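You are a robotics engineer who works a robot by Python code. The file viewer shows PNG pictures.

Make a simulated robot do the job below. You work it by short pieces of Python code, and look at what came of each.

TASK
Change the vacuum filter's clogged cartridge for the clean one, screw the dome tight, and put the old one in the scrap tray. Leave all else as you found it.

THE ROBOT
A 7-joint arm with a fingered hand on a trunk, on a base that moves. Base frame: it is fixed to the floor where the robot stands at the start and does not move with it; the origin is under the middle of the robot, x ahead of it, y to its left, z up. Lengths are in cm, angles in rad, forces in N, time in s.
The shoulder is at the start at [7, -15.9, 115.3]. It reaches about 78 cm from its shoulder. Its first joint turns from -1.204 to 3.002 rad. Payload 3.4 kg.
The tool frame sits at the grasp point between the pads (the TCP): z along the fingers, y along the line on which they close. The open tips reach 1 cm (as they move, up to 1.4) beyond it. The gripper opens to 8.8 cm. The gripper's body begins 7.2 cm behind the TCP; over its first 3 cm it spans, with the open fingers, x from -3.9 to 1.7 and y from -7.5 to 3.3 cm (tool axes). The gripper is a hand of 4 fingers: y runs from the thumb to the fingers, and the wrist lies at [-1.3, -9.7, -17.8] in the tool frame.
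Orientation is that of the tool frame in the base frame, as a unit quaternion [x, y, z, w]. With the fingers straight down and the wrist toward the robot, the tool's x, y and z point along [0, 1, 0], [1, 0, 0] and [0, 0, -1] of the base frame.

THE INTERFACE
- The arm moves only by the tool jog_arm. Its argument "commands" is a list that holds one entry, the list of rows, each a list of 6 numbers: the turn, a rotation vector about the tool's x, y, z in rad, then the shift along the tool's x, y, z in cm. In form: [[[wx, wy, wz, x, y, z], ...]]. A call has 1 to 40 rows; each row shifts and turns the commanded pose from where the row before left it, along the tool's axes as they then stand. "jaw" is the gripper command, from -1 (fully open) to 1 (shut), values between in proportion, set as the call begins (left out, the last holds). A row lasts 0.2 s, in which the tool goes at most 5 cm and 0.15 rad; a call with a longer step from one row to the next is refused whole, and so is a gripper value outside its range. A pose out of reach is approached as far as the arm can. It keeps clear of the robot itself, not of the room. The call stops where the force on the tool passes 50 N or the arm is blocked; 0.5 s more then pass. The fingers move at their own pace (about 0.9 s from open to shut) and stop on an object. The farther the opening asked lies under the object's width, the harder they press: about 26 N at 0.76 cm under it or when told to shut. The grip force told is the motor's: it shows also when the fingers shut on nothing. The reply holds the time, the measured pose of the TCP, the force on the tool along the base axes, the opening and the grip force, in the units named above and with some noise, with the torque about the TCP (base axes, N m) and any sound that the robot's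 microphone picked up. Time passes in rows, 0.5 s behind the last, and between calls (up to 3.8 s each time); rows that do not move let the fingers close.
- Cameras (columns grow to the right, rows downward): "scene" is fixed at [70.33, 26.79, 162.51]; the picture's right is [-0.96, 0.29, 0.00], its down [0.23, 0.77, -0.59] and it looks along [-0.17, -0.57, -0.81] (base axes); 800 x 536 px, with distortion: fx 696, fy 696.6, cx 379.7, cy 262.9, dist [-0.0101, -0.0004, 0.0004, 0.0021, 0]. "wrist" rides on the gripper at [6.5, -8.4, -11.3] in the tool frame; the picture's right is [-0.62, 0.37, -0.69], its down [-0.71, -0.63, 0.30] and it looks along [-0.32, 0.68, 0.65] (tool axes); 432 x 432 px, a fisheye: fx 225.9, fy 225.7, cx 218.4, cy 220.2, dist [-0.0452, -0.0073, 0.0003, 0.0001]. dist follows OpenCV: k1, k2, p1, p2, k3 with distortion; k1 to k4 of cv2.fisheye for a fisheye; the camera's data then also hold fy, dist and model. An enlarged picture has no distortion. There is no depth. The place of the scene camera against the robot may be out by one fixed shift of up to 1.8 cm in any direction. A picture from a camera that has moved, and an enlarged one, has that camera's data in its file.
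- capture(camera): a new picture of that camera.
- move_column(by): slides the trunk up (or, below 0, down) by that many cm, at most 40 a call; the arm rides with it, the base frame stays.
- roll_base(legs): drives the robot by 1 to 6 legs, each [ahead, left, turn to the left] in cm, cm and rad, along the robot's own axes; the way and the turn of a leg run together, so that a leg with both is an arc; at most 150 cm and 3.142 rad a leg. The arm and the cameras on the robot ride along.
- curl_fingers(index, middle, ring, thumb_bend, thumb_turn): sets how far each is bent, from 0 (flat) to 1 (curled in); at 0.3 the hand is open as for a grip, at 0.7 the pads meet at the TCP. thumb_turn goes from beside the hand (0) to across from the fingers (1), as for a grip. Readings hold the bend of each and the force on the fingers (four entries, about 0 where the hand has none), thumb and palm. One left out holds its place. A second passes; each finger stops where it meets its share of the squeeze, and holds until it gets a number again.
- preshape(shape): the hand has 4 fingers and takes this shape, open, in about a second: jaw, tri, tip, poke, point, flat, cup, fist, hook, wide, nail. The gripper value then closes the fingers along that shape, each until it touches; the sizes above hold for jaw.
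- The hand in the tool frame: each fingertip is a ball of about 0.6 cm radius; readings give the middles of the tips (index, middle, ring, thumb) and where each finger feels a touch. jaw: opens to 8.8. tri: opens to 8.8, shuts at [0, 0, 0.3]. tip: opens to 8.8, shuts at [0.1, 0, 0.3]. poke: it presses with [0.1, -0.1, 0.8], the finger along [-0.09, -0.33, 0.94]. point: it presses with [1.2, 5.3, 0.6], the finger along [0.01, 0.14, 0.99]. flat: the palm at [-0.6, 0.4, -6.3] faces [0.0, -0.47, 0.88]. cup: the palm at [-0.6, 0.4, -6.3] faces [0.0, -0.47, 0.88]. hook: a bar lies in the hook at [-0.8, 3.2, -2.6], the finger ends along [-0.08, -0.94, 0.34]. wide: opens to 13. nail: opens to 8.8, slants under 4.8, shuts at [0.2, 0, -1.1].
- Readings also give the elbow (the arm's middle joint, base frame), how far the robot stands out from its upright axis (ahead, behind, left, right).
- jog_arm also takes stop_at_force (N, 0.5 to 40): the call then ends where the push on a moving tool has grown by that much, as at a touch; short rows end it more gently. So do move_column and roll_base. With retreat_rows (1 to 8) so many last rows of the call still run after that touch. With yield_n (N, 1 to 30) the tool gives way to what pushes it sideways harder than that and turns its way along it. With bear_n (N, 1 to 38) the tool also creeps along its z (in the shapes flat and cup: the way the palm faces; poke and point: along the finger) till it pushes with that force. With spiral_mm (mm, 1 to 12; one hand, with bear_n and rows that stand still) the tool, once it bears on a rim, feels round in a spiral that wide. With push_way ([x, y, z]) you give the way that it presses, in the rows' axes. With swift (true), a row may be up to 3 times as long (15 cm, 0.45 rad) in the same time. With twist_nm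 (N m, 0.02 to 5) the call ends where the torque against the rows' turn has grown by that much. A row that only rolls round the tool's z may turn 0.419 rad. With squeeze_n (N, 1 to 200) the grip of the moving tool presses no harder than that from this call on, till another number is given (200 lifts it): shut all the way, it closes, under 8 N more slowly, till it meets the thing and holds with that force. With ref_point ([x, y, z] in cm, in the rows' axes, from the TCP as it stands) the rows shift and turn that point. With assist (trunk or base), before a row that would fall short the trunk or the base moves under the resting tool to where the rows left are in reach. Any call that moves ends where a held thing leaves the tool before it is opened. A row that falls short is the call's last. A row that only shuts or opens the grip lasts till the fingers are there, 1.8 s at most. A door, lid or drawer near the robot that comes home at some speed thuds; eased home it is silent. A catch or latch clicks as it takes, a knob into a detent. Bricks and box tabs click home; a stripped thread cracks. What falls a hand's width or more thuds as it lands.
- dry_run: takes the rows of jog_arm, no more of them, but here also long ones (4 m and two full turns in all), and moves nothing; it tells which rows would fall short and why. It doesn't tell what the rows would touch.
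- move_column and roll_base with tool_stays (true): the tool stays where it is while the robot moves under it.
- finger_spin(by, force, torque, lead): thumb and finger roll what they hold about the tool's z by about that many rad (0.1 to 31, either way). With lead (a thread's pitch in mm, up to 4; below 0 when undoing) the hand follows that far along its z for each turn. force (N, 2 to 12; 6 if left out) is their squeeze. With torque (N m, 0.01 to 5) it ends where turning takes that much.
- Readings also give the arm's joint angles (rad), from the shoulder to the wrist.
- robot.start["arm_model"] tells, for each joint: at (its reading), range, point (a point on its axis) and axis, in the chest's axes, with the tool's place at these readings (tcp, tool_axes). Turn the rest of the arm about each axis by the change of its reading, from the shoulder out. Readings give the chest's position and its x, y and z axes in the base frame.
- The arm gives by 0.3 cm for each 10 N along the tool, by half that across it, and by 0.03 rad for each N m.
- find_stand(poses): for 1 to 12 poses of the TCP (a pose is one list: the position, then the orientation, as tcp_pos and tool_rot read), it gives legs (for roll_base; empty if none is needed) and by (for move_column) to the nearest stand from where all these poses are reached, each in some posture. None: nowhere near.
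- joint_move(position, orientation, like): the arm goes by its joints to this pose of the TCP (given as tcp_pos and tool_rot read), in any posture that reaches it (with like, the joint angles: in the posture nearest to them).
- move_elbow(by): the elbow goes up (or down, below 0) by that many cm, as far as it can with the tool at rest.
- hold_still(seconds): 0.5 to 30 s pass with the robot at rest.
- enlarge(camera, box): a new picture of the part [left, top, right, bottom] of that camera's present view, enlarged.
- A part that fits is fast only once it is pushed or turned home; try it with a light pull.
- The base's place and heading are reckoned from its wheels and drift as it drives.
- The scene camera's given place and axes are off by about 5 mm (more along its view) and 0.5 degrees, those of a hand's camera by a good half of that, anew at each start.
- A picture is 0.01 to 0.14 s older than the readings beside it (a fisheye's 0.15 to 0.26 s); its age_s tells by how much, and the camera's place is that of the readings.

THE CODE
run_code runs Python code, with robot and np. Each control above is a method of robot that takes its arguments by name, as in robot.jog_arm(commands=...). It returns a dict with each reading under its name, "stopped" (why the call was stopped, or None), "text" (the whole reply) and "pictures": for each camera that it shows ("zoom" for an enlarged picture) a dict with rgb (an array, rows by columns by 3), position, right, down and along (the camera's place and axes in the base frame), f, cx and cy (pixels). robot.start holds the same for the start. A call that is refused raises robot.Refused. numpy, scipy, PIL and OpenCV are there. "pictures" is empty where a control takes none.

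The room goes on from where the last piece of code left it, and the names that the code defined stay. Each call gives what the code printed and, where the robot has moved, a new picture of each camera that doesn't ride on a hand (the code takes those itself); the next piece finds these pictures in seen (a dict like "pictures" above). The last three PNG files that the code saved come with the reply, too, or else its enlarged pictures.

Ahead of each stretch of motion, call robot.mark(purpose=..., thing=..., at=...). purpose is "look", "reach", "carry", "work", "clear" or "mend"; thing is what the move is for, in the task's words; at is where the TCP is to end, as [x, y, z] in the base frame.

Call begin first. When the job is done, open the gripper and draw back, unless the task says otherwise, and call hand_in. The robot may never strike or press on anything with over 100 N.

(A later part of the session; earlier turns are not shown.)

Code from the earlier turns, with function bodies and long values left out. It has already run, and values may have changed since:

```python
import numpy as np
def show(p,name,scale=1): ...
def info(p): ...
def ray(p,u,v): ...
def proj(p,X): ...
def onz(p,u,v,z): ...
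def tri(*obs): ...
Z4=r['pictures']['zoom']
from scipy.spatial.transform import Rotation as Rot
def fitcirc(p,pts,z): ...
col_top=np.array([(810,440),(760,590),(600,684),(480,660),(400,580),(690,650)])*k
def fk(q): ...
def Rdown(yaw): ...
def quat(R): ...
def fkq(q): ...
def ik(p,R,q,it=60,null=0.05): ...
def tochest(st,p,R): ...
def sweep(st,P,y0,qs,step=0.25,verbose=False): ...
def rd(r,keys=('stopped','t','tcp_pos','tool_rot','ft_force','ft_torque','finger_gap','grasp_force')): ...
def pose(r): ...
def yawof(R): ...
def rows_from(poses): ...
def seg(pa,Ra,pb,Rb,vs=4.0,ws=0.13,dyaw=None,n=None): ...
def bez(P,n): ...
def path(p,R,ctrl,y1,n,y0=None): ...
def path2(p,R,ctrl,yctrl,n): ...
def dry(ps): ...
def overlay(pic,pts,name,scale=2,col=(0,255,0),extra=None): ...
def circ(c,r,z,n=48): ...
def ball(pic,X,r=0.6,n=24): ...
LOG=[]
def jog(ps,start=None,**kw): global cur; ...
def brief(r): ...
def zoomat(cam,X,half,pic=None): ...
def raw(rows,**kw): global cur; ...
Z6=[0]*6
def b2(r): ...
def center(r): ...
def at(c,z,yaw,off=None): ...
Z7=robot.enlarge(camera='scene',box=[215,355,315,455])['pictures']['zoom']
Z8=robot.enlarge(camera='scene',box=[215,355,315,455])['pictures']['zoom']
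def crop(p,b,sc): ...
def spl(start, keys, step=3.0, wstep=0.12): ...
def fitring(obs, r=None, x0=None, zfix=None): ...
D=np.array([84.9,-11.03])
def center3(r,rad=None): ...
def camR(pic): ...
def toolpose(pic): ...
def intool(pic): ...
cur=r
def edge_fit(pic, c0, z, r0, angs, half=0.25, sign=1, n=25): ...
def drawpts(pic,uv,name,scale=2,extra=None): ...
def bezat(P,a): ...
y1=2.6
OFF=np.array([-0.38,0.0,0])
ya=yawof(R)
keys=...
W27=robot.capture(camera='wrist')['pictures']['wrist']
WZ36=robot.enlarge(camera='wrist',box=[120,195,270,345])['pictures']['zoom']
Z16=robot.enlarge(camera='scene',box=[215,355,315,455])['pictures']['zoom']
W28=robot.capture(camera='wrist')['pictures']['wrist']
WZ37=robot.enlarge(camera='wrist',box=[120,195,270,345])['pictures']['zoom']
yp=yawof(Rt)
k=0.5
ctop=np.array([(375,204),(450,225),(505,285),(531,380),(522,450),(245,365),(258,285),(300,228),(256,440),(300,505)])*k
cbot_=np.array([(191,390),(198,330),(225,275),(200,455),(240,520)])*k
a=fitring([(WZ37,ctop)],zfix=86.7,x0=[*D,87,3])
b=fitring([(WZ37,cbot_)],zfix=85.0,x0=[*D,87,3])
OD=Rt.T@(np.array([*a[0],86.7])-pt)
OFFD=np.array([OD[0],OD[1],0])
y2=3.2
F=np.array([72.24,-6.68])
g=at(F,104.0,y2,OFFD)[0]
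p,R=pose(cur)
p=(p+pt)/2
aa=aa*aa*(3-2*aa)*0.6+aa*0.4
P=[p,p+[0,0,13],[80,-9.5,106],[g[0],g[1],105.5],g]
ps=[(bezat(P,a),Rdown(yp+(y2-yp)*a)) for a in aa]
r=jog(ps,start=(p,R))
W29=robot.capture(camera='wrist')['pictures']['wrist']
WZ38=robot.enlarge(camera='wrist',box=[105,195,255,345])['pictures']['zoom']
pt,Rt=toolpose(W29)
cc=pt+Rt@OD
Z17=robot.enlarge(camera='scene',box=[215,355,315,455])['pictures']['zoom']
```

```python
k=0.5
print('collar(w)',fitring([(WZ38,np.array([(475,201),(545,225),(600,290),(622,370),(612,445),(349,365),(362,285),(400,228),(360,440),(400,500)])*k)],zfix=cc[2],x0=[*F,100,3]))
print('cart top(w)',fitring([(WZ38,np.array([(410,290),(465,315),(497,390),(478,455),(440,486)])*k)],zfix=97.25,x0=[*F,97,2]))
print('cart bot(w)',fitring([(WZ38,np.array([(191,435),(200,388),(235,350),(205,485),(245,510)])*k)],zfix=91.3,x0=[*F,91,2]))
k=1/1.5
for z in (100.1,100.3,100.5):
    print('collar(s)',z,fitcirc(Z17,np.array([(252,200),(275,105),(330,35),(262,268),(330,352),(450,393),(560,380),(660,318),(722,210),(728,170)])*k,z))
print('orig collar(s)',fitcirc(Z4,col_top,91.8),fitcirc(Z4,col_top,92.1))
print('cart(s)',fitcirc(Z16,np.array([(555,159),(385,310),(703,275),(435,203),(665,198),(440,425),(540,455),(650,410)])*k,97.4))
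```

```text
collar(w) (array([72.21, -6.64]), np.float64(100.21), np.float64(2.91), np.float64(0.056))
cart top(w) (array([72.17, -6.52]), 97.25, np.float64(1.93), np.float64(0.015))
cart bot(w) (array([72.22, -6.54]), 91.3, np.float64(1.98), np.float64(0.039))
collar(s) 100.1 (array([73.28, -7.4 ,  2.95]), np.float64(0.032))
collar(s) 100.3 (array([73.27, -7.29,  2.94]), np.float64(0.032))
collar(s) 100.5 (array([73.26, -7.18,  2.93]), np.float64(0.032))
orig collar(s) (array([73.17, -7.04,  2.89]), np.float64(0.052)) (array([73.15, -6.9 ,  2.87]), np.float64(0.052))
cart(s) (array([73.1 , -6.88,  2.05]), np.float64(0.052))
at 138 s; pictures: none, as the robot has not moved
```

```python
p,R=pose(cur);OFFD=np.array([-0.32,0.15,0])
d=np.array([-0.14,0.25,0])
Rn=Rdown(yawof(R))
zs=(0.5,1.1,1.8,2.6,3.4,4.2,5.0,5.7,6.2,6.6,6.85,7.1,7.3,7.5,7.7,7.9,8.1,8.3,8.5)
ps=[(p+d+[0,0,-z],R) for z in zs]
r=jog(ps,stop_at_force=5);b2(r);print(center(r))
W30=robot.capture(camera='wrist')['pictures']['wrist']
WZ39=robot.enlarge(camera='wrist',box=[120,195,270,345])['pictures']['zoom'];show(WZ39,'a.png',2)
print(toolpose(W30)[0])
Z18=robot.enlarge(camera='scene',box=[215,355,315,455])['pictures']['zoom'];show(Z18,'b.png',1.5)
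def edgey(z):
    g=z['rgb'][:,415:425].astype(float).mean(1);v=g[:,1]-g[:,0]
    i=440+np.argmax(v[440:510]>15);return round(i-1+(15-v[i-1])/(v[i]-v[i-1]),2)
print([edgey(z) for z in (Z4,Z7,Z8,Z18)])
```

```text
t 142.9 stop stopped in row 19: the force on the tool changed by as much as was asked; the commanded pose now lies on the row's line, as far along as the tool got p [72.21 -6.78 96.03] yaw -3.081 tilt [-0.     0.003] F [-0.3, -1.0, 0.8] T [-0.04, -0.02, 0.02] gap 4.45 grip 26.9 q [1.761, 0.429, 1.272, 1.564, -0.798, -1.62, -2.005]
   ff [15.5, 8.7, 2.5, 0.0, 25.7, 0.0] tips [[0.4, 3.14, 0.27], [-0.89, 3.31, 0.26], [-2.29, 2.62, 0.03], [0.27, -3.01, 0.27]] mean None sound None
(array([-0.4 ,  0.1 ,  3.18]), array([72.08, -6.39, 96.03]), np.float64(0.07))
[72.34056201 -6.93424698 96.12587537]
[np.float64(489.7), np.float64(481.46), np.float64(479.73), np.float64(477.88)]
at 143 s; pictures: scene, a.png, b.png
```

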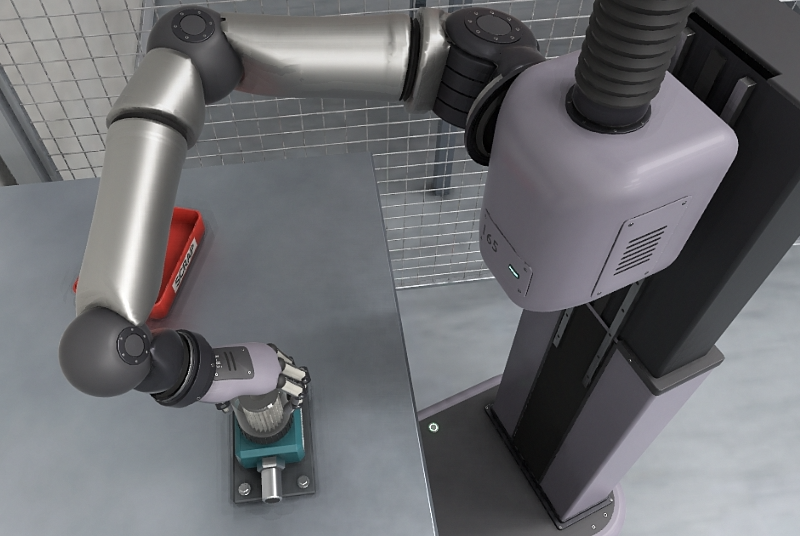

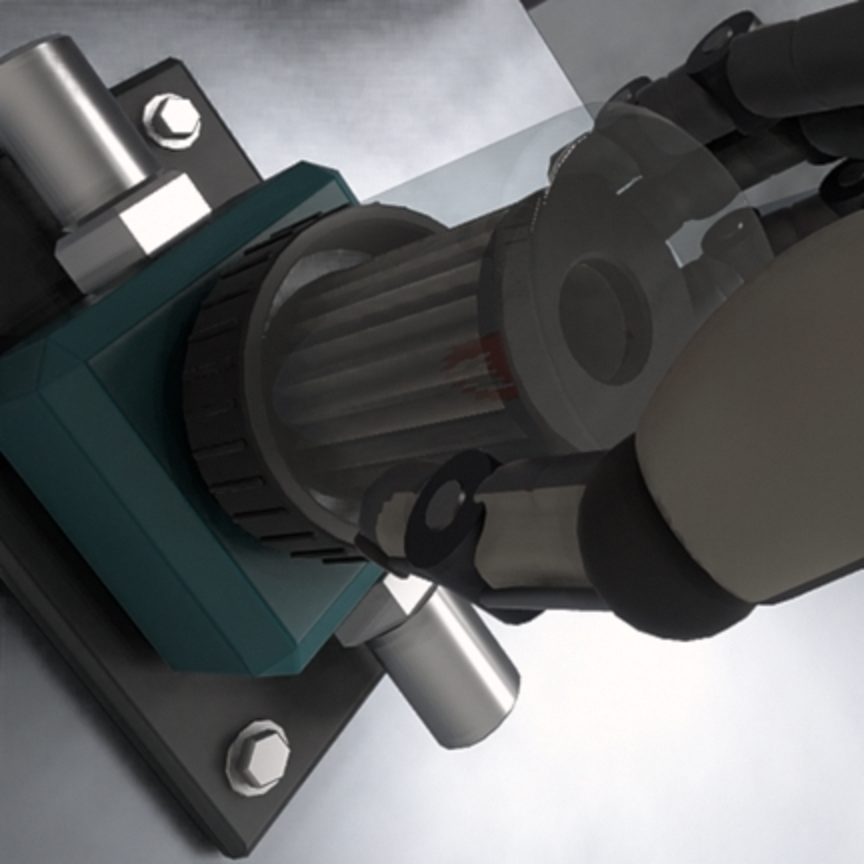

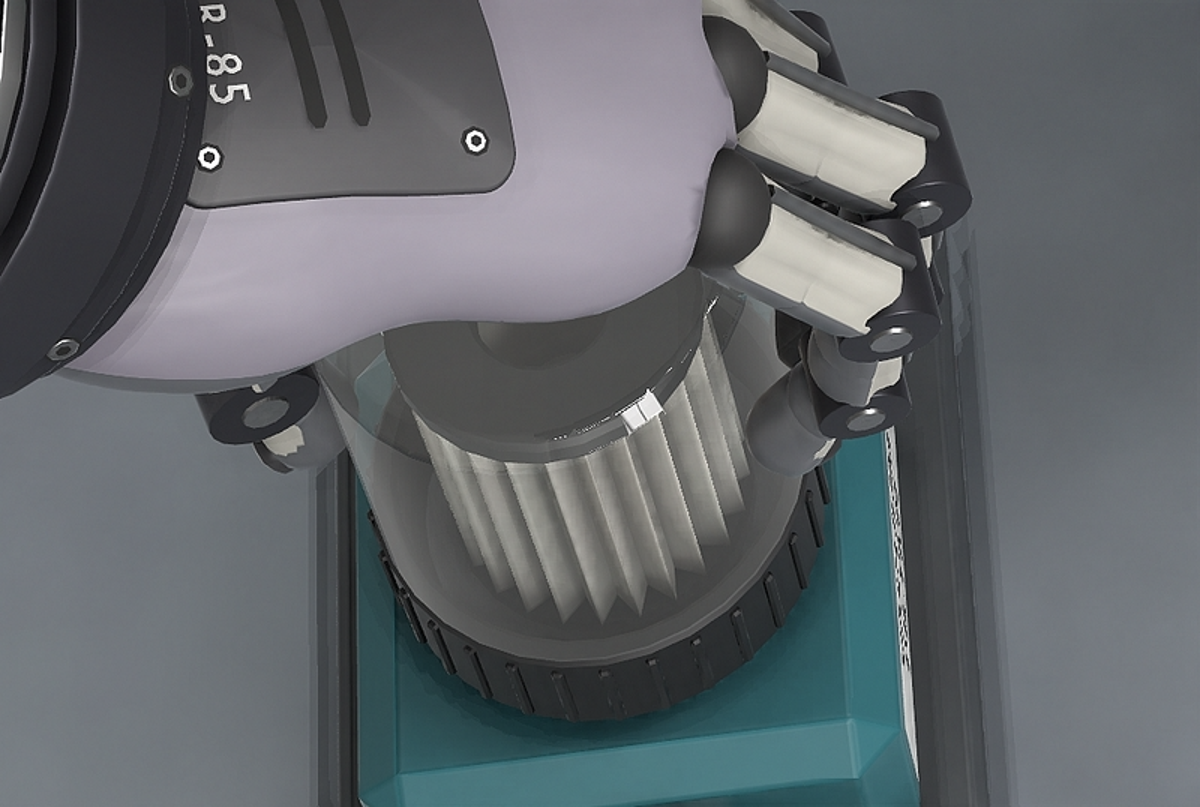

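```python
robot.mark(purpose='work',thing='dome',at=[72.4,-6.6,95.6])
ys0=yawof(pose(cur)[1])+2*np.pi
rows=[[0,0,0.15,0,0,0]]*28
print(robot.dry_run(commands=[rows])['text'])
r=raw(rows[:11],ref_point=[-0.33,0.12,0],bear_n=3,twist_nm=0.3);b2(r);print(center(r));print(r['text'])
Z19=robot.enlarge(camera='scene',box=[215,355,315,455])['pictures']['zoom'];show(Z19,'b.png',1.5);print(edgey(Z19))
```

```text
every row is in reach
fingertips at the last pose, as now bent (base frame): [[74.4, -9.3, 95.7], [73.3, -10.1, 95.7], [71.8, -10.2, 96.0], [70.8, -4.1, 95.7]]
t 145.8 stop None p [71.94 -6.6  96.08] yaw 1.551 tilt [0.002 0.002] F [3.1, -3.0, 1.0] T [0.03, 0.03, 0.04] gap 4.35 grip 26.5 q [2.206, 0.768, 0.805, 2.168, -1.049, -0.478, -0.438]
   ff [14.6, 7.8, 2.1, 0.0, 26.8, 0.1] tips [[0.51, 2.97, 0.29], [-0.91, 3.24, 0.39], [-2.29, 2.62, 0.03], [-0.2, -3.22, 0.19]] mean None sound None
(array([-0.54, -0.02,  3.21]), array([72.48, -6.63, 96.08]), np.float64(0.07))
t: 145.8
tcp_pos: [71.94, -6.6, 96.08]
tool_rot: [0.01, 1.0, 0.001, 0.001]
ft_force: [3.1, -3.0, 1.0]
ft_torque: [0.03, 0.03, 0.04]
finger_gap: 4.35
grasp_force: 26.5
shape: jaw
bend: [0.48, 0.47, 0.52, 0.6, 1.0]
finger forces: [14.6, 7.8, 2.1, 0.0, 26.8, 0.1]
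fingertips: [[0.51, 2.97, 0.29], [-0.91, 3.24, 0.39], [-2.29, 2.62, 0.03], [-0.2, -3.22, 0.19]]
touch: [[0.45, 2.72, 0.28], [-0.8, 2.79, 0.28], [-2.16, 2.2, 0.03], [-0.22, -2.96, 0.19]]
joint angles: [2.206, 0.768, 0.805, 2.168, -1.049, -0.478, -0.438]
elbow: [63.83, -41.2, 126.73]
joints allow a turn about the tool's z of: [0.175, -3.142]
trunk travel left (down, up): [-77.7, 6.3]
robot x, y, heading: [33.23, -11.81, 0.164]
stands out: [44.0, 24.4, 24.9, 41.4]
chest position: [33.41, -11.98, 115.45]
chest axes: [[0.9874, 0.1581, -0.0011], [-0.1581, 0.9874, 0.0018], [0.0014, -0.0016, 1.0]]
478.95
at 146 s; pictures: scene, b.png
```

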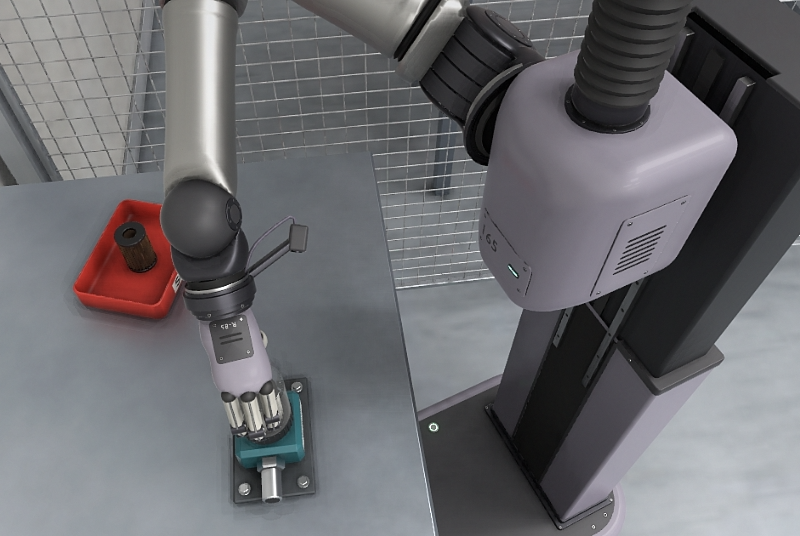

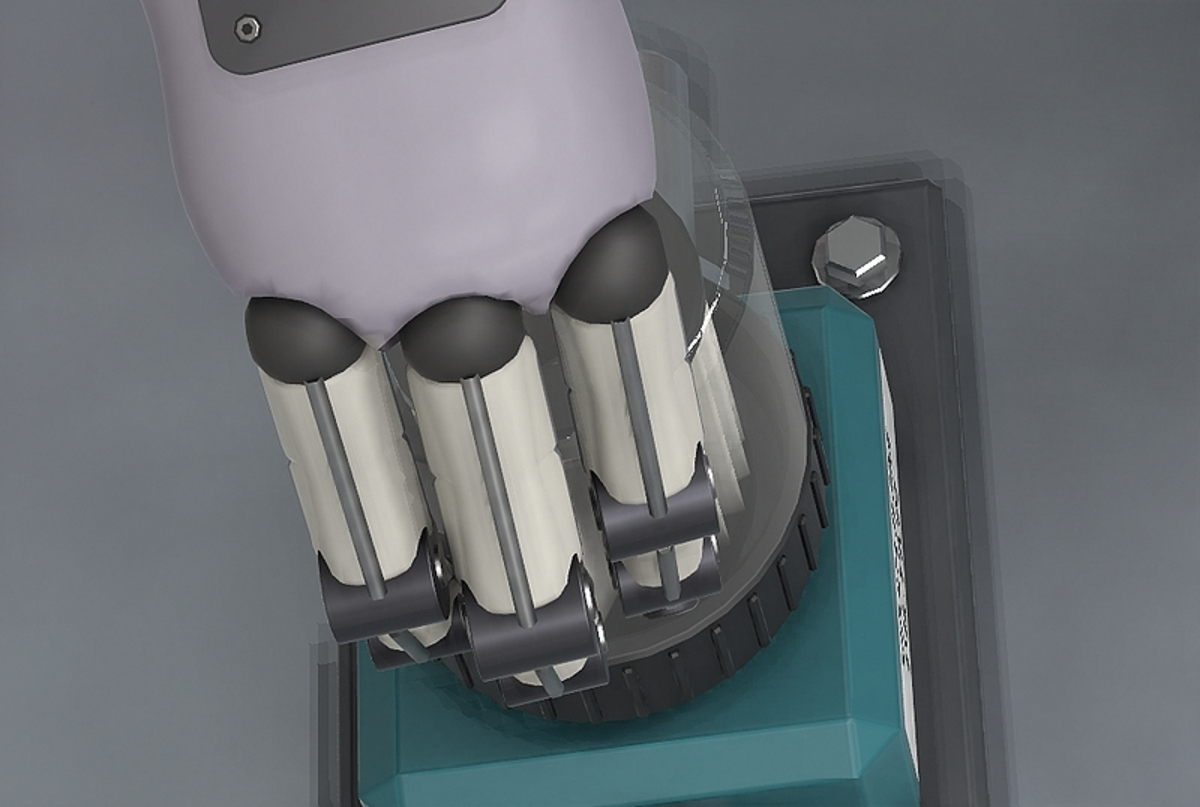

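```python
p,R=pose(cur);dl=R.T@np.array([0.06,-0.06,0])
rows=[[0,0,0.15,dl[0],dl[1],0]]+[[0,0,0.15,0,0,0]]*16
d=robot.dry_run(commands=[rows]);print(d['text'])
if 'every row' in d['text']:
    r=raw(rows,ref_point=[-0.38,0.05,0],bear_n=2,twist_nm=0.3);b2(r);print(center(r))
    Z20=robot.enlarge(camera='scene',box=[215,355,315,455])['pictures']['zoom'];show(Z20,'b.png',1.5);print(edgey(Z20))
    st1=ys0-yawof(pose(cur)[1]);print(st1)
```

```text
every row is in reach
fingertips at the last pose, as now bent (base frame): [[73.9, -8.9, 95.6], [72.9, -9.8, 95.6], [71.4, -10.0, 95.9], [70.0, -4.0, 95.7]]
t 148.3 stop stopped in row 9: the arm was blocked (upper arm on the robot's body); the commanded pose is now the measured one p [72.11 -6.53 95.94] yaw 0.461 tilt [0.003 0.005] F [0.8, -3.7, -2.1] T [0.0, 0.0, 0.01] gap 4.35 grip 26.3 q [2.883, -0.37, 0.354, 2.419, -0.342, 0.323, 0.59]
   ff [15.4, 8.6, 0.8, 0.1, 24.6, 0.1] tips [[0.47, 3.23, 0.34], [-0.91, 3.24, 0.39], [-2.35, 2.65, -0.01], [0.19, -3.12, 0.26]] mean None sound None
(array([-0.35,  0.08,  3.24]), array([72.33, -6.81, 95.94]), np.float64(0.03))
479.77
2.7416403525113378
at 148 s; hardest press of base, trunk or arm so far: 49 N; pictures: scene, b.png
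```

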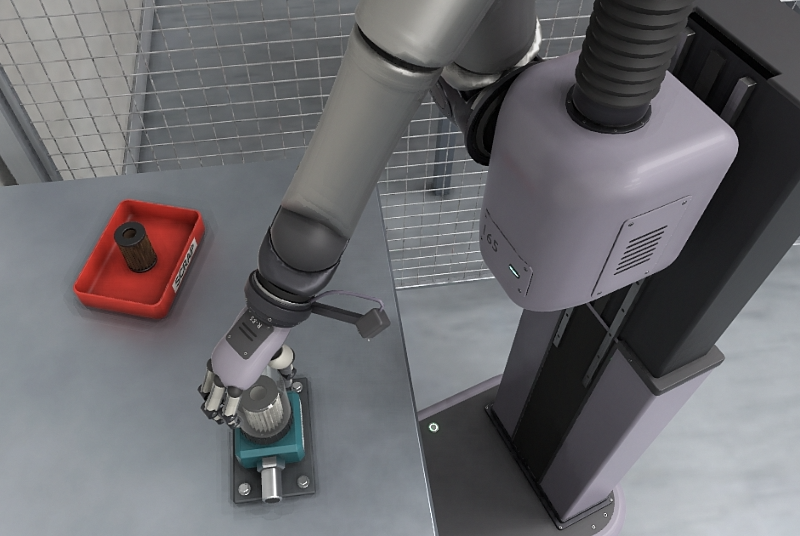

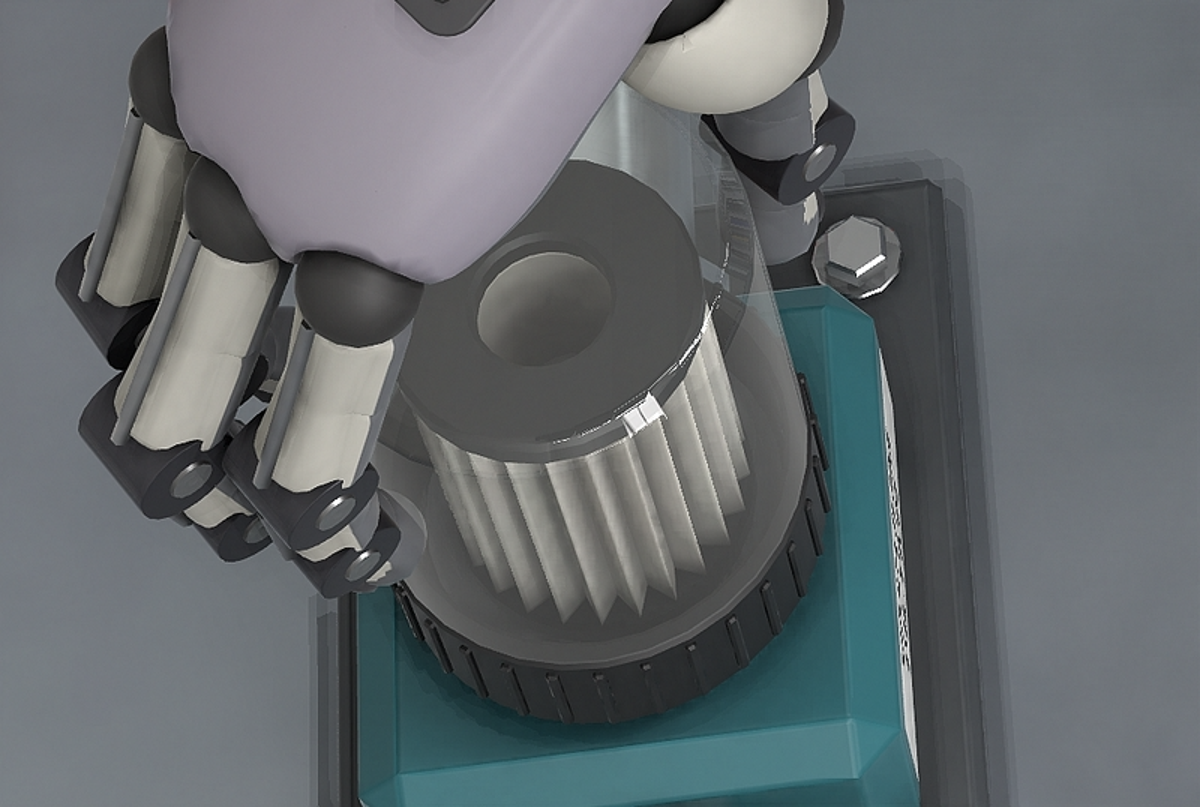

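```python
print(cur['text'])
p,R=pose(cur);ya=yawof(R)
for step in (0.15,0.25,0.35):
    n=int(round((4.3-ya)/step))
    print(step,robot.dry_run(commands=[[[0,0,-(4.3-ya)/n,0,0,0]]*n])['text'].split('\n')[0])
Z21=robot.enlarge(camera='scene',box=[330,0,700,200])['pictures']['zoom'];show(Z21,'a.png',1.3)
q=np.array(cur['joint angles']);t,Rc,pts,axs=fkq(q);print(pts.round(1))
```

```text
t: 148.3
tcp_pos: [72.11, -6.53, 95.94]
tool_rot: [0.527, 0.85, 0.003, 0.0]
ft_force: [0.8, -3.7, -2.1]
ft_torque: [0.0, 0.0, 0.01]
finger_gap: 4.35
grasp_force: 26.3
shape: jaw
bend: [0.47, 0.46, 0.52, 0.55, 0.98]
finger forces: [15.4, 8.6, 0.8, 0.1, 24.6, 0.1]
fingertips: [[0.47, 3.23, 0.34], [-0.91, 3.24, 0.39], [-2.35, 2.65, -0.01], [0.19, -3.12, 0.26]]
touch: [[0.37, 2.94, 0.37], [-0.84, 2.86, 0.3], [-2.16, 2.25, -0.01], [0.26, -2.8, 0.21]]
joint angles: [2.883, -0.37, 0.354, 2.419, -0.342, 0.323, 0.59]
elbow: [50.23, -13.93, 139.61]
out of reach, approached as far as the arm can: row 8 (row 8: the arm would meet the robot's body; short by 0.0 cm and 0.052 rad)
joints allow a turn about the tool's z of: [0.0, -4.189]
the upper arm leant on something, up to 49 N
trunk travel left (down, up): [-77.7, 6.3]
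robot x, y, heading: [33.23, -11.81, 0.164]
stands out: [45.2, 24.4, 24.9, 23.0]
chest position: [33.31, -11.79, 115.31]
chest axes: [[0.9874, 0.1582, -0.0006], [-0.1582, 0.9874, 0.0012], [0.0007, -0.0011, 1.0]]
hardest press of base, trunk or arm so far: 49 N
stops so far: 1
stopped in row 9: the arm was blocked (upper arm on the robot's body); the commanded pose is now the measured one
0.15 every row is in reach
0.25 every row is in reach
0.35 every row is in reach
[[  7.   -9.    0. ]
 [  7.  -15.7   0. ]
 [  9.  -12.7   7.6]
 [ 16.2  -4.7  24.2]
 [ 22.2  -3.8  16.6]
 [ 30.2  -5.   -1.6]
 [ 33.3  -4.   -6. ]]
at 148 s; hardest press of base, trunk or arm so far: 49 N; pictures: scene, a.png
```

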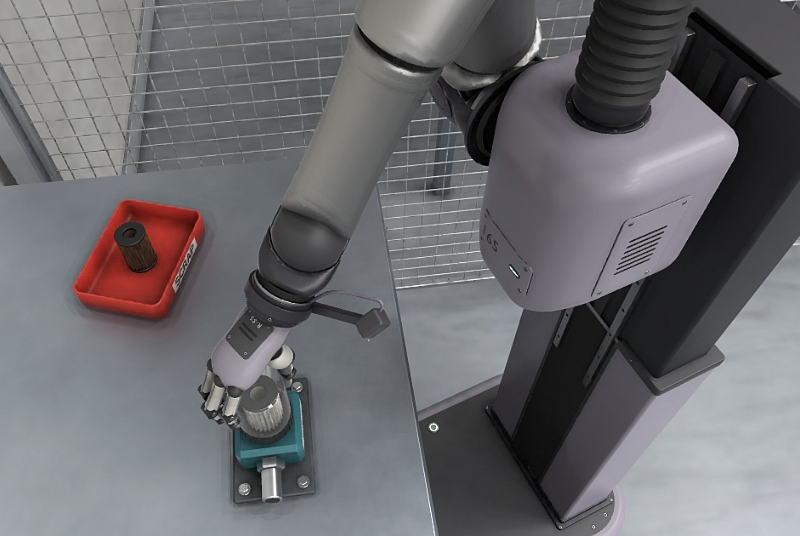

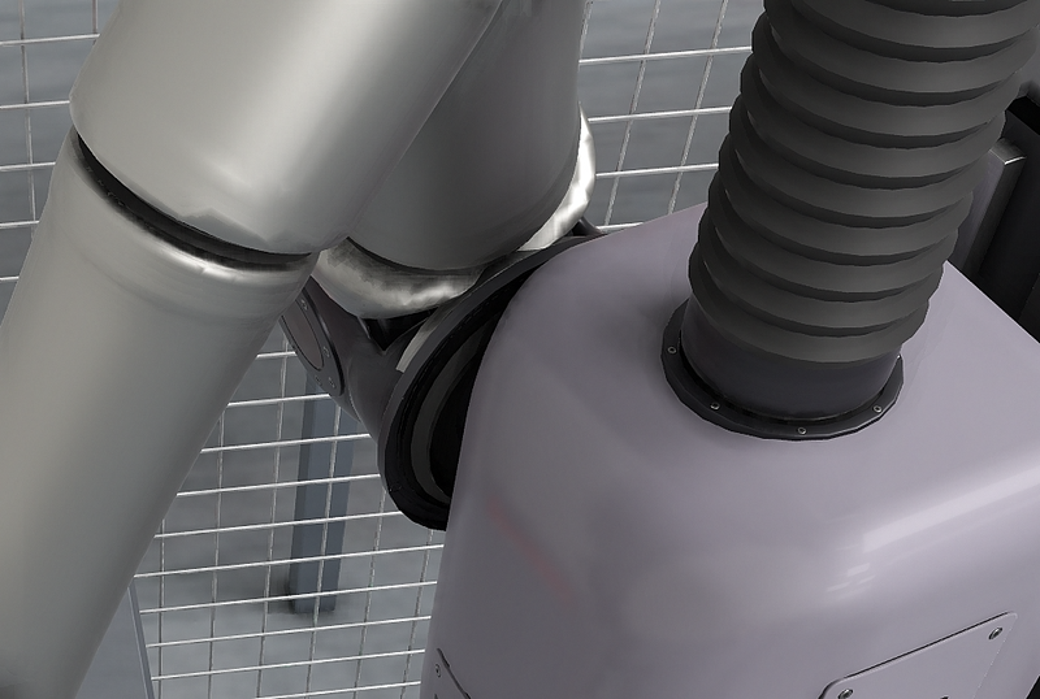

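```python
ST=(33.35,-11.82,0.1587,115.35)
def simsweep(q,ya,yb,step=0.05,z=96.0,every=4):
    q=np.array(q,float);n=int(abs(yb-ya)/step)
    for i,y in enumerate(np.linspace(ya,yb,n+1)):
        P,Rr=at(F,z,y,np.array([-0.35,0.05,0]))
        q,e,pts=ik(*tochest(ST,P,Rr),q,6,null=0)
        if i%every==0 or i==n:print(' %.2f'%y,round(e,2),q.round(2),pts[3].round(0))
    return q
print('back from here');qb=simsweep(cur['joint angles'],ya,4.3)
print('check: the stroke that went wrong');_=simsweep(LOG[-2]['joint angles'],1.55,0.4)
print('from 4.3');_=simsweep([2.152,0.019,0.845,1.628,-0.792,-1.597,-3.021],4.3,0.5,every=6)
```

```text
back from here
 0.46 0.0 [ 2.88 -0.37  0.36  2.42 -0.34  0.31  0.59] [16. -5. 24.]
 0.66 0.0 [ 2.82 -0.24  0.31  2.41 -0.54  0.35  0.48] [18. -8. 25.]
 0.86 0.0 [ 2.75 -0.08  0.28  2.38 -0.77  0.32  0.39] [ 20. -13.  25.]
 1.07 0.0 [ 2.67  0.13  0.3   2.33 -1.04  0.21  0.32] [ 22. -18.  24.]
 1.27 0.0 [ 2.46  0.56  0.53  2.27 -1.31 -0.18  0.18] [ 24. -29.  17.]
 1.47 0.0 [ 2.24  0.77  0.77  2.2  -1.14 -0.44 -0.28] [ 25. -34.  12.]
 1.67 0.0 [ 2.1   0.82  0.92  2.12 -1.   -0.61 -0.62] [ 26. -35.   9.]
 1.88 0.0 [ 1.99  0.81  1.03  2.03 -0.89 -0.76 -0.89] [ 27. -34.   7.]
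 2.08 0.0 [ 1.92  0.78  1.1   1.95 -0.81 -0.91 -1.12] [ 28. -34.   6.]
 2.28 0.0 [ 1.87  0.73  1.15  1.86 -0.76 -1.05 -1.31] [ 29. -32.   6.]
 2.48 0.0 [ 1.84  0.67  1.19  1.78 -0.74 -1.19 -1.48] [ 30. -31.   5.]
 2.68 0.0 [ 1.81  0.6   1.21  1.71 -0.73 -1.32 -1.64] [ 31. -29.   5.]
 2.89 0.0 [ 1.79  0.53  1.23  1.64 -0.74 -1.44 -1.79] [ 32. -28.   5.]
 3.09 0.0 [ 1.78  0.47  1.24  1.59 -0.77 -1.55 -1.94] [ 33. -26.   5.]
 3.29 0.0 [ 1.78  0.41  1.25  1.56 -0.8  -1.65 -2.08] [ 33. -24.   5.]
 3.49 0.0 [ 1.78  0.35  1.25  1.54 -0.85 -1.73 -2.23] [ 34. -23.   5.]
 3.69 0.0 [ 1.78  0.31  1.25  1.53 -0.91 -1.8  -2.37] [ 34. -22.   5.]
 3.90 0.0 [ 1.78  0.27  1.25  1.55 -0.98 -1.85 -2.52] [ 34. -21.   5.]
 4.10 0.0 [ 1.79  0.24  1.25  1.58 -1.06 -1.89 -2.66] [ 34. -20.   5.]
 4.30 0.0 [ 1.8   0.22  1.25  1.62 -1.14 -1.91 -2.8 ] [ 34. -19.   6.]
check: the stroke that went wrong
 1.55 0.0 [ 2.2   0.78  0.8   2.17 -1.05 -0.49 -0.45] [ 25. -34.  11.]
 1.34 0.0 [ 2.39  0.64  0.6   2.25 -1.2  -0.26 -0.04] [ 25. -31.  16.]
 1.13 0.0 [ 2.64  0.22  0.33  2.32 -1.17  0.14  0.34] [ 23. -21.  23.]
 0.92 0.0 [ 2.73 -0.04  0.28  2.37 -0.86  0.31  0.39] [ 21. -14.  25.]
 0.71 0.0 [ 2.8  -0.21  0.3   2.4  -0.61  0.35  0.47] [19. -9. 25.]
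 0.50 0.0 [ 2.87 -0.35  0.35  2.42 -0.39  0.33  0.58] [16. -5. 24.]
 0.40 0.38 [ 2.91 -0.4   0.38  2.41 -0.29  0.29  0.63] [15. -4. 24.]
from 4.3
 4.30 0.33 [ 2.14  0.03  0.85  1.62 -0.81 -1.61 -3.  ] [ 32. -14.  14.]
 4.00 0.0 [ 2.12  0.06  0.83  1.56 -0.67 -1.6  -2.83] [ 32. -15.  13.]
 3.69 0.0 [ 2.11  0.11  0.8   1.53 -0.54 -1.56 -2.64] [ 32. -17.  13.]
 3.39 0.0 [ 2.12  0.17  0.77  1.54 -0.42 -1.47 -2.46] [ 32. -19.  13.]
 3.08 0.0 [ 2.14  0.24  0.73  1.59 -0.32 -1.35 -2.27] [ 31. -21.  13.]
 2.78 0.0 [ 2.19  0.32  0.68  1.68 -0.23 -1.19 -2.09] [ 30. -23.  14.]
 2.48 0.0 [ 2.25  0.39  0.63  1.78 -0.16 -0.99 -1.92] [ 29. -25.  15.]
 2.17 0.0 [ 2.32  0.44  0.56  1.91 -0.09 -0.78 -1.75] [ 28. -26.  16.]
 1.87 0.0 [ 2.41  0.46  0.49  2.04 -0.01 -0.54 -1.59] [ 26. -27.  17.]
 1.56 0.0 [ 2.49  0.44  0.43  2.16  0.09 -0.29 -1.43] [ 25. -27.  19.]
 1.26 0.0 [ 2.56  0.39  0.41  2.28  0.23 -0.05 -1.27] [ 24. -25.  21.]
 0.96 0.0 [ 2.61  0.31  0.42  2.36  0.4   0.18 -1.1 ] [ 23. -23.  22.]
 0.65 0.0 [ 2.64  0.2   0.47  2.41  0.61  0.37 -0.93] [ 23. -20.  23.]
 0.50 0.0 [ 2.66  0.13  0.5   2.42  0.74  0.44 -0.85] [ 22. -18.  24.]
at 148 s; hardest press of base, trunk or arm so far: 49 N; pictures: none, as the robot has not moved
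```

```python
F=np.array([72.24,-6.66]);OFF=np.array([-0.36,0.04,0])
def back(ytop,z,slow=0):
    p,R=pose(cur);ya=yawof(R)
    if ya<0:ya+=2*np.pi
    ys=[ya+0.15*(i+1) for i in range(slow)];y=ys[-1] if ys else ya
    n=int(np.ceil((ytop-0.1-y)/0.33));ys+=list(y+(ytop-0.1-y)*np.arange(1,n+1)/n)
    dy=np.diff([ya]+ys);rows=[Z6]+[[0,0,-a,0,0,0] for a in dy]
    Re=R@Rot.from_euler('z',-dy.sum()).as_matrix()
    rows+=rows_from([(p,Re),at(F,z,ytop,OFF)])
    t=robot.dry_run(commands=[rows])['text'];assert 'every row' in t,t
    return raw(rows,jaw=-1)
robot.mark(purpose='mend',thing='dome',at=[*at(F,95.8,4.25,OFF)[0]])
r=back(4.25,95.8,slow=7);b2(r);print(r['text']);print(at(F,95.8,4.25,OFF)[0])
_=simsweep(r['joint angles'],4.25,1.2,every=6)
```

```text
t 154.4 stop None p [72.71 -6.73 95.79] yaw -2.035 tilt [-0.002 -0.001] F [0.5, 0.6, -0.1] T [0.01, 0.02, 0.0] gap 8.8 grip 0.0 q [1.864, 0.197, 1.176, 1.606, -1.059, -1.848, -2.794]
   ff [0.0, 0.1, 0.0, 0.0, 0.1, 0.1] tips [[0.5, 5.1, 0.23], [-0.91, 4.95, 0.34], [-2.27, 4.98, 0.0], [0.05, -4.93, 0.08]] mean None sound None
t: 154.4
tcp_pos: [72.71, -6.73, 95.79]
tool_rot: [0.973, -0.23, -0.001, 0.001]
ft_force: [0.5, 0.6, -0.1]
ft_torque: [0.01, 0.02, 0.0]
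finger_gap: 8.8
grasp_force: 0.0
shape: jaw
bend: [0.3, 0.3, 0.31, 0.3, 0.97]
finger forces: [0.0, 0.1, 0.0, 0.0, 0.1, 0.1]
fingertips: [[0.5, 5.1, 0.23], [-0.91, 4.95, 0.34], [-2.27, 4.98, 0.0], [0.05, -4.93, 0.08]]
joint angles: [1.864, 0.197, 1.176, 1.606, -1.059, -1.848, -2.794]
elbow: [69.82, -24.76, 122.47]
joints allow a turn about the tool's z of: [3.665, -0.349]
trunk travel left (down, up): [-77.7, 6.3]
robot x, y, heading: [33.23, -11.82, 0.164]
stands out: [52.8, 24.4, 24.9, 25.4]
chest position: [33.43, -11.85, 115.26]
chest axes: [[0.9874, 0.1581, -0.0009], [-0.1581, 0.9874, 0.0006], [0.001, -0.0005, 1.0]]
hardest press of base, trunk or arm so far: 49 N
stops so far: 1
[72.58003967 -6.78479192 95.8       ]
 4.25 0.0 [ 1.87  0.2   1.18  1.61 -1.06 -1.85 -2.8 ] [ 34. -19.   7.]
 3.95 0.0 [ 1.85  0.24  1.17  1.55 -0.94 -1.81 -2.59] [ 34. -20.   7.]
 3.64 0.0 [ 1.84  0.3   1.17  1.53 -0.83 -1.73 -2.38] [ 34. -21.   6.]
 3.33 0.0 [ 1.85  0.37  1.16  1.55 -0.75 -1.62 -2.16] [ 33. -23.   6.]
 3.03 0.0 [ 1.86  0.46  1.14  1.61 -0.68 -1.48 -1.95] [ 32. -26.   6.]
 2.73 0.0 [ 1.89  0.56  1.11  1.69 -0.65 -1.3  -1.73] [ 31. -28.   7.]
 2.42 0.0 [ 1.94  0.65  1.06  1.81 -0.65 -1.1  -1.5 ] [ 30. -31.   7.]
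 2.12 0.0 [ 2.01  0.73  0.99  1.93 -0.69 -0.88 -1.23] [ 28. -32.   8.]
 1.81 0.0 [ 2.14  0.76  0.86  2.06 -0.77 -0.64 -0.92] [ 26. -33.  10.]
 1.51 0.0 [ 2.34  0.67  0.65  2.19 -0.87 -0.35 -0.53] [ 25. -32.  14.]
 1.20 0.0 [ 2.57  0.38  0.41  2.29 -0.8   0.   -0.18] [ 24. -25.  21.]
at 154 s; hardest press of base, trunk or arm so far: 49 N; pictures: scene
```

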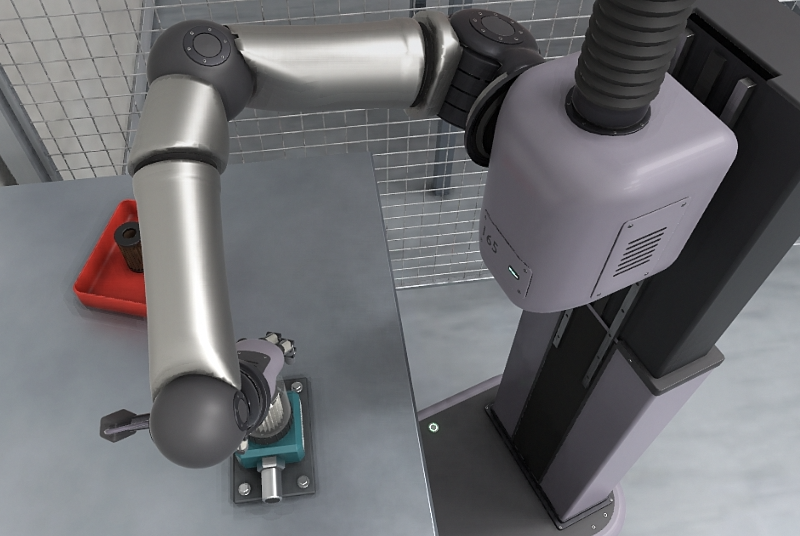

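```python
TURN=[st1]
def grip(y):
    p,R=pose(cur);tp=toolpose(robot.capture(camera='wrist')['pictures']['wrist'])[0];p=(p+tp)/2
    return raw(rows_from([(p,R),at(F,p[2],y,OFF)])+[Z6]*5,jaw=1)
def stroke(n,tw=0.35,dw=0.15):
    ya=yawof(pose(cur)[1])%(2*np.pi)
    assert ya-n*dw>1.3
    rows=[[0,0,dw,0,0,dw*0.25/6.283]]*n
    t=robot.dry_run(commands=[rows])['text'];assert 'every row' in t,t
    r=raw(rows,ref_point=OFF.tolist(),twist_nm=tw)
    TURN.append(ya-yawof(pose(cur)[1])%(2*np.pi))
    z=robot.enlarge(camera='scene',box=[215,355,315,455])['pictures']['zoom']
    b2(r);print('   elbow',r['elbow'],center(r),'turned',round(sum(TURN),2),'edge',edgey(z));return z
robot.mark(purpose='work',thing='dome',at=[72.0,-6.6,95.7])
r=grip(4.25);b2(r)
z=stroke(19)
```

```text
t 156.3 stop None p [72.65 -6.72 95.87] yaw -2.035 tilt [-0.002  0.   ] F [1.5, -0.8, 1.0] T [0.01, -0.05, 0.07] gap 4.97 grip 26.1 q [1.866, 0.197, 1.178, 1.604, -1.059, -1.848, -2.796]
   ff [11.8, 6.7, 2.9, 0.0, 21.9, 0.0] tips [[0.51, 3.29, 0.27], [-1.06, 3.35, 0.26], [-2.4, 2.78, -0.04], [-0.03, -2.92, 0.33]] mean [-0.19, -0.66, 0.04] sound None
t 160.7 stop None p [71.79 -6.64 95.73] yaw 1.399 tilt [0.002 0.004] F [-0.2, -1.9, 1.2] T [-0.03, 0.03, 0.06] gap 4.32 grip 26.0 q [2.419, 0.588, 0.557, 2.229, -0.89, -0.225, -0.375]
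   ff [12.8, 8.5, 4.2, 0.0, 26.0, 0.0] tips [[0.56, 3.0, 0.29], [-0.83, 3.24, 0.27], [-2.26, 2.7, 0.06], [-0.25, -3.12, 0.21]] mean None sound None
   elbow [62.24, -37.67, 131.91] (array([-0.55,  0.04,  3.18]), array([72.34, -6.69, 95.73]), np.float64(0.03)) turned 5.59 edge 481.19
at 161 s; hardest press of base, trunk or arm so far: 49 N; pictures: scene, 247_zoom.png
```

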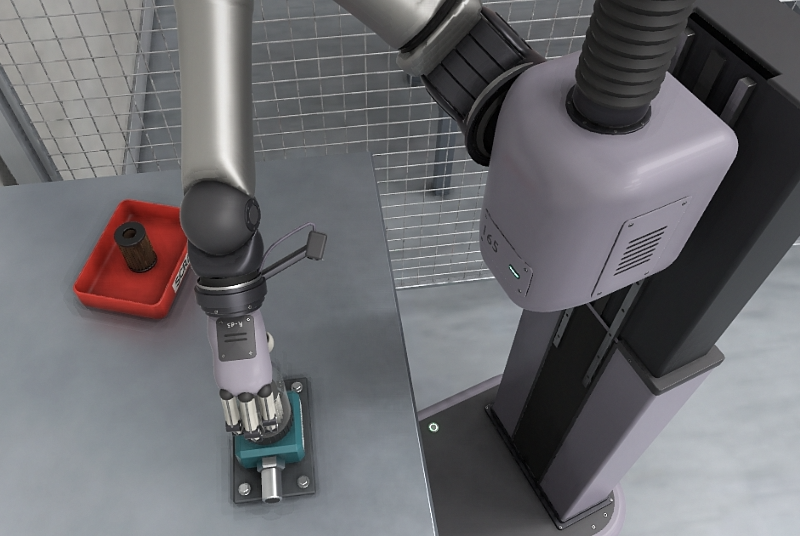

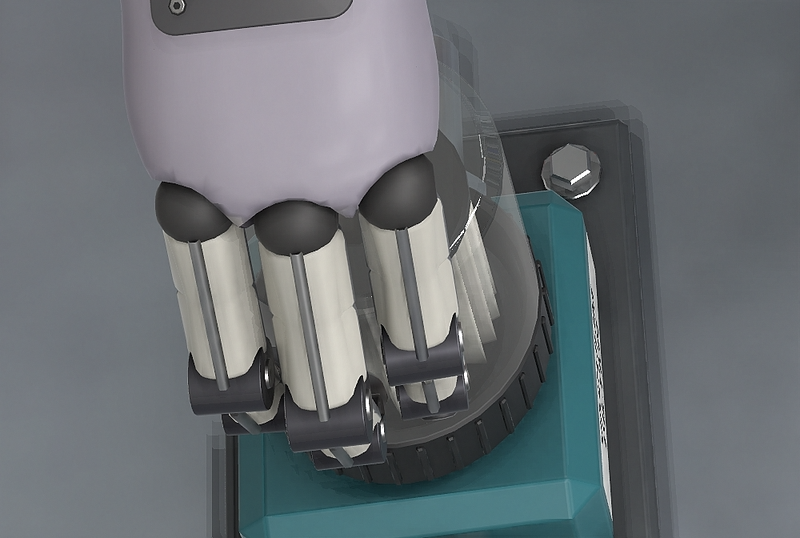

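```python
def minj2(q,ya,yb):
    q=np.array(q,float);m=9
    for y in np.linspace(ya,yb,int(abs(yb-ya)/0.05)+1):
        q,e,pts=ik(*tochest(ST,*at(F,95.7,y,OFF)),q,6,null=0);m=min(m,q[1])
    return round(m,2),round(q[1],2)
def cycle(z,n=19,tw=0.35):
    m=minj2(cur['joint angles'],yawof(pose(cur)[1])%(2*np.pi),4.25);assert m[0]>-0.1,m
    r=back(4.25,z);brief(r)
    m=minj2(r['joint angles'],4.25,1.35);print('   predicted joint 2 (min,end)',m);assert m[0]>-0.1 and m[1]>0.2
    r=grip(4.25);brief(r)
    return stroke(n,tw)
z=cycle(95.7)
if cur['stopped'] is None: z=cycle(95.6)
```

```text
t 164.7 stop None p [72.6  -6.81 95.45] yaw -2.029 tilt [-0.001 -0.006] F [0.1, -0.2, -0.1] T [0.0, 0.0, -0.02] gap 8.26 grip 0.1 q [1.852, 0.199, 1.183, 1.604, -1.073, -1.859, -2.793]
   predicted joint 2 (min,end) (np.float64(0.21), np.float64(0.56))
t 166.4 stop None p [72.72 -6.5  95.62] yaw -2.031 tilt [0.001 0.004] F [0.9, 1.9, -0.4] T [0.07, -0.04, -0.02] gap 4.81 grip 26.1 q [1.854, 0.201, 1.187, 1.607, -1.073, -1.852, -2.791]
t 170.8 stop None p [71.72 -6.75 95.54] yaw 1.399 tilt [-0.004  0.002] F [-0.7, -3.0, 1.8] T [-0.04, 0.0, 0.03] gap 4.38 grip 26.4 q [2.398, 0.606, 0.572, 2.227, -0.965, -0.239, -0.312]
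   ff [13.6, 7.2, 4.0, 0.0, 25.6, 0.0] tips [[0.56, 3.05, 0.38], [-0.9, 3.33, 0.29], [-2.22, 2.81, 0.02], [-0.11, -3.1, 0.31]] mean None sound None
   elbow [62.5, -37.92, 131.34] (array([-0.58,  0.08,  3.21]), array([72.31, -6.77, 95.54]), np.float64(0.05)) turned 8.45 edge 483.53
t 174.7 stop None p [72.88 -6.58 95.42] yaw -2.029 tilt [ 0.002 -0.   ] F [-0.1, -0.1, 0.5] T [-0.02, 0.0, -0.01] gap 8.14 grip 0.0 q [1.862, 0.187, 1.168, 1.593, -1.066, -1.843, -2.803]
   predicted joint 2 (min,end) (np.float64(0.2), np.float64(0.54))
t 177.7 stop None p [72.38 -6.51 95.49] yaw -2.033 tilt [ 0.003 -0.003] F [-2.0, 1.7, -0.6] T [0.01, -0.01, -0.06] gap 4.49 grip 26.2 q [1.862, 0.188, 1.168, 1.607, -1.063, -1.836, -2.789]
t 182.1 stop None p [71.94 -6.71 95.37] yaw 1.395 tilt [ 0.004 -0.   ] F [5.4, -1.7, 2.0] T [-0.07, 0.02, 0.08] gap 4.36 grip 25.8 q [2.436, 0.546, 0.517, 2.232, -0.794, -0.175, -0.459]
   ff [15.4, 8.7, 2.2, 0.0, 25.7, 0.0] tips [[0.51, 3.22, 0.25], [-1.0, 3.33, 0.31], [-2.3, 2.69, -0.04], [0.07, -3.15, 0.29]] mean None sound None
   elbow [62.34, -36.42, 132.55] (array([-0.36,  0.09,  3.27]), array([72.31, -6.68, 95.37]), np.float64(0.04)) turned 11.3 edge 484.86
at 182 s; hardest press of base, trunk or arm so far: 49 N; pictures: scene, 255_zoom.png, 262_zoom.png
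```

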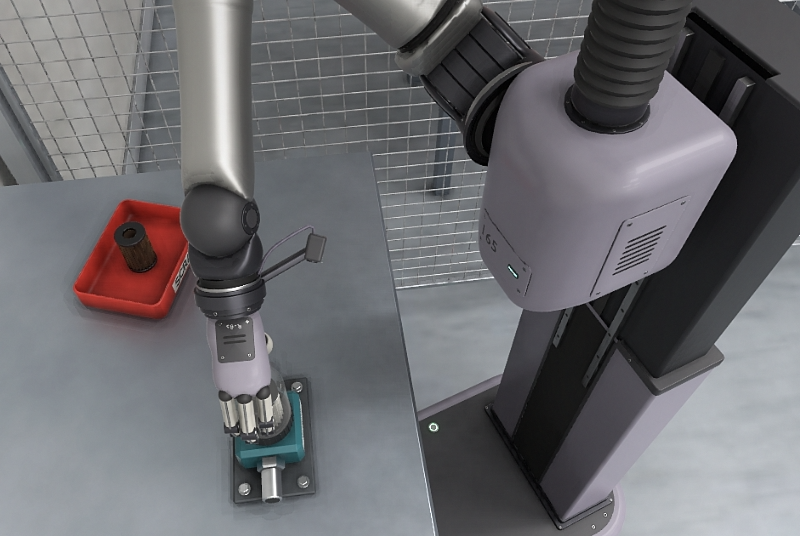

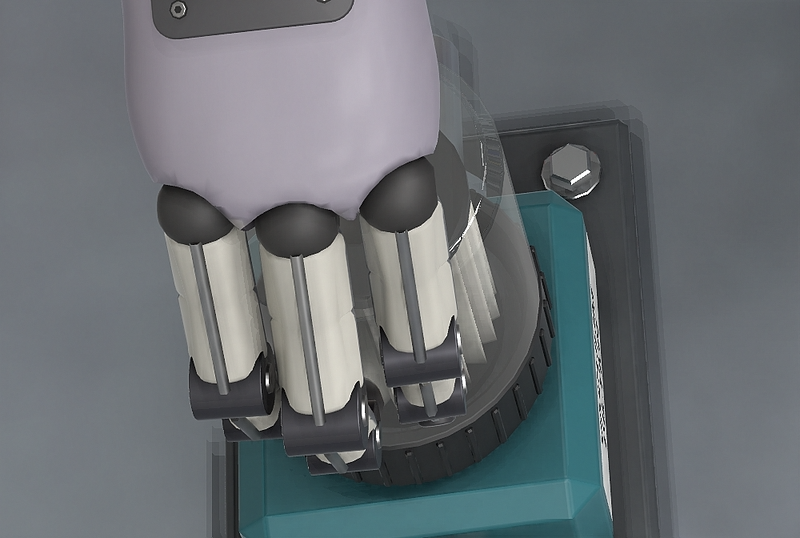

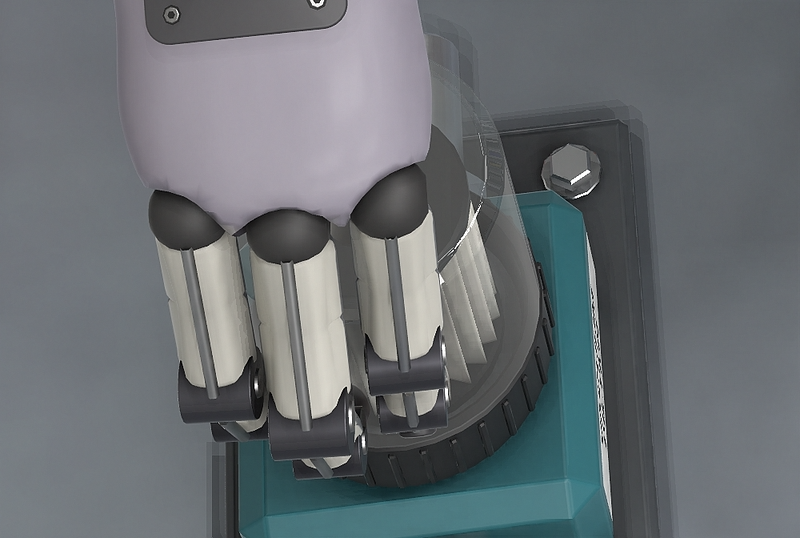

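```python
z=cycle(95.55)
if cur['stopped'] is None: z=cycle(95.5)
```

```text
t 186.8 stop None p [72.23 -6.7  95.45] yaw -2.022 tilt [0.    0.002] F [-0.3, 0.6, -0.8] T [0.01, -0.01, -0.03] gap 8.75 grip 0.1 q [1.873, 0.195, 1.164, 1.62, -1.058, -1.833, -2.8]
   predicted joint 2 (min,end) (np.float64(0.2), np.float64(0.53))
t 188.7 stop None p [72.64 -6.86 95.5 ] yaw -2.039 tilt [0.001 0.012] F [0.6, -1.3, 0.7] T [0.4, -0.17, 0.0] gap 5.71 grip 26.3 q [1.873, 0.206, 1.164, 1.616, -1.056, -1.827, -2.8]
t 193.2 stop None p [71.5  -6.57 95.38] yaw 1.400 tilt [ 0.003 -0.012] F [-4.5, 1.0, 2.0] T [-0.5, -0.21, 0.07] gap 5.14 grip 26.4 q [2.424, 0.545, 0.531, 2.227, -0.846, -0.192, -0.405]
   ff [19.7, 9.1, 0.1, 0.0, 24.9, 0.0] tips [[0.47, 3.42, 0.54], [-0.94, 3.21, 0.43], [-2.32, 3.44, 0.01], [0.02, -3.1, 0.29]] mean None sound None
   elbow [62.5, -36.64, 132.61] (array([-0.96,  0.14,  3.4 ]), array([72.47, -6.59, 95.38]), np.float64(0.33)) turned 14.14 edge 487.29
t 197.8 stop None p [73.   -6.77 95.4 ] yaw -2.035 tilt [-0.004  0.011] F [-0.2, -0.1, -0.1] T [-0.03, 0.02, -0.02] gap 7.95 grip 0.0 q [1.854, 0.199, 1.161, 1.593, -1.072, -1.826, -2.815]
   predicted joint 2 (min,end) (np.float64(0.2), np.float64(0.54))
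t 200.4 stop None p [72.47 -6.69 95.34] yaw -2.037 tilt [ 0. -0.] F [0.9, 1.5, -0.6] T [-0.05, 0.0, 0.05] gap 5.16 grip 25.9 q [1.857, 0.19, 1.157, 1.606, -1.065, -1.826, -2.793]
t 204.8 stop None p [72.02 -6.61 95.29] yaw 1.395 tilt [ 0.002 -0.   ] F [3.7, 0.4, 1.1] T [-0.05, 0.07, 0.03] gap 4.44 grip 26.5 q [2.417, 0.559, 0.525, 2.227, -0.838, -0.183, -0.426]
   ff [15.4, 8.7, 3.0, 0.1, 25.5, 0.0] tips [[0.47, 3.2, 0.31], [-0.94, 3.31, 0.31], [-2.28, 2.75, -0.02], [-0.06, -3.11, 0.28]] mean None sound None
   elbow [62.56, -36.73, 132.52] (array([-0.43,  0.1 ,  3.23]), array([72.47, -6.59, 95.29]), np.float64(0.01)) turned 17.0 edge 488.61
at 205 s; hardest press of base, trunk or arm so far: 49 N; pictures: scene, 270_zoom.png, 277_zoom.png
```

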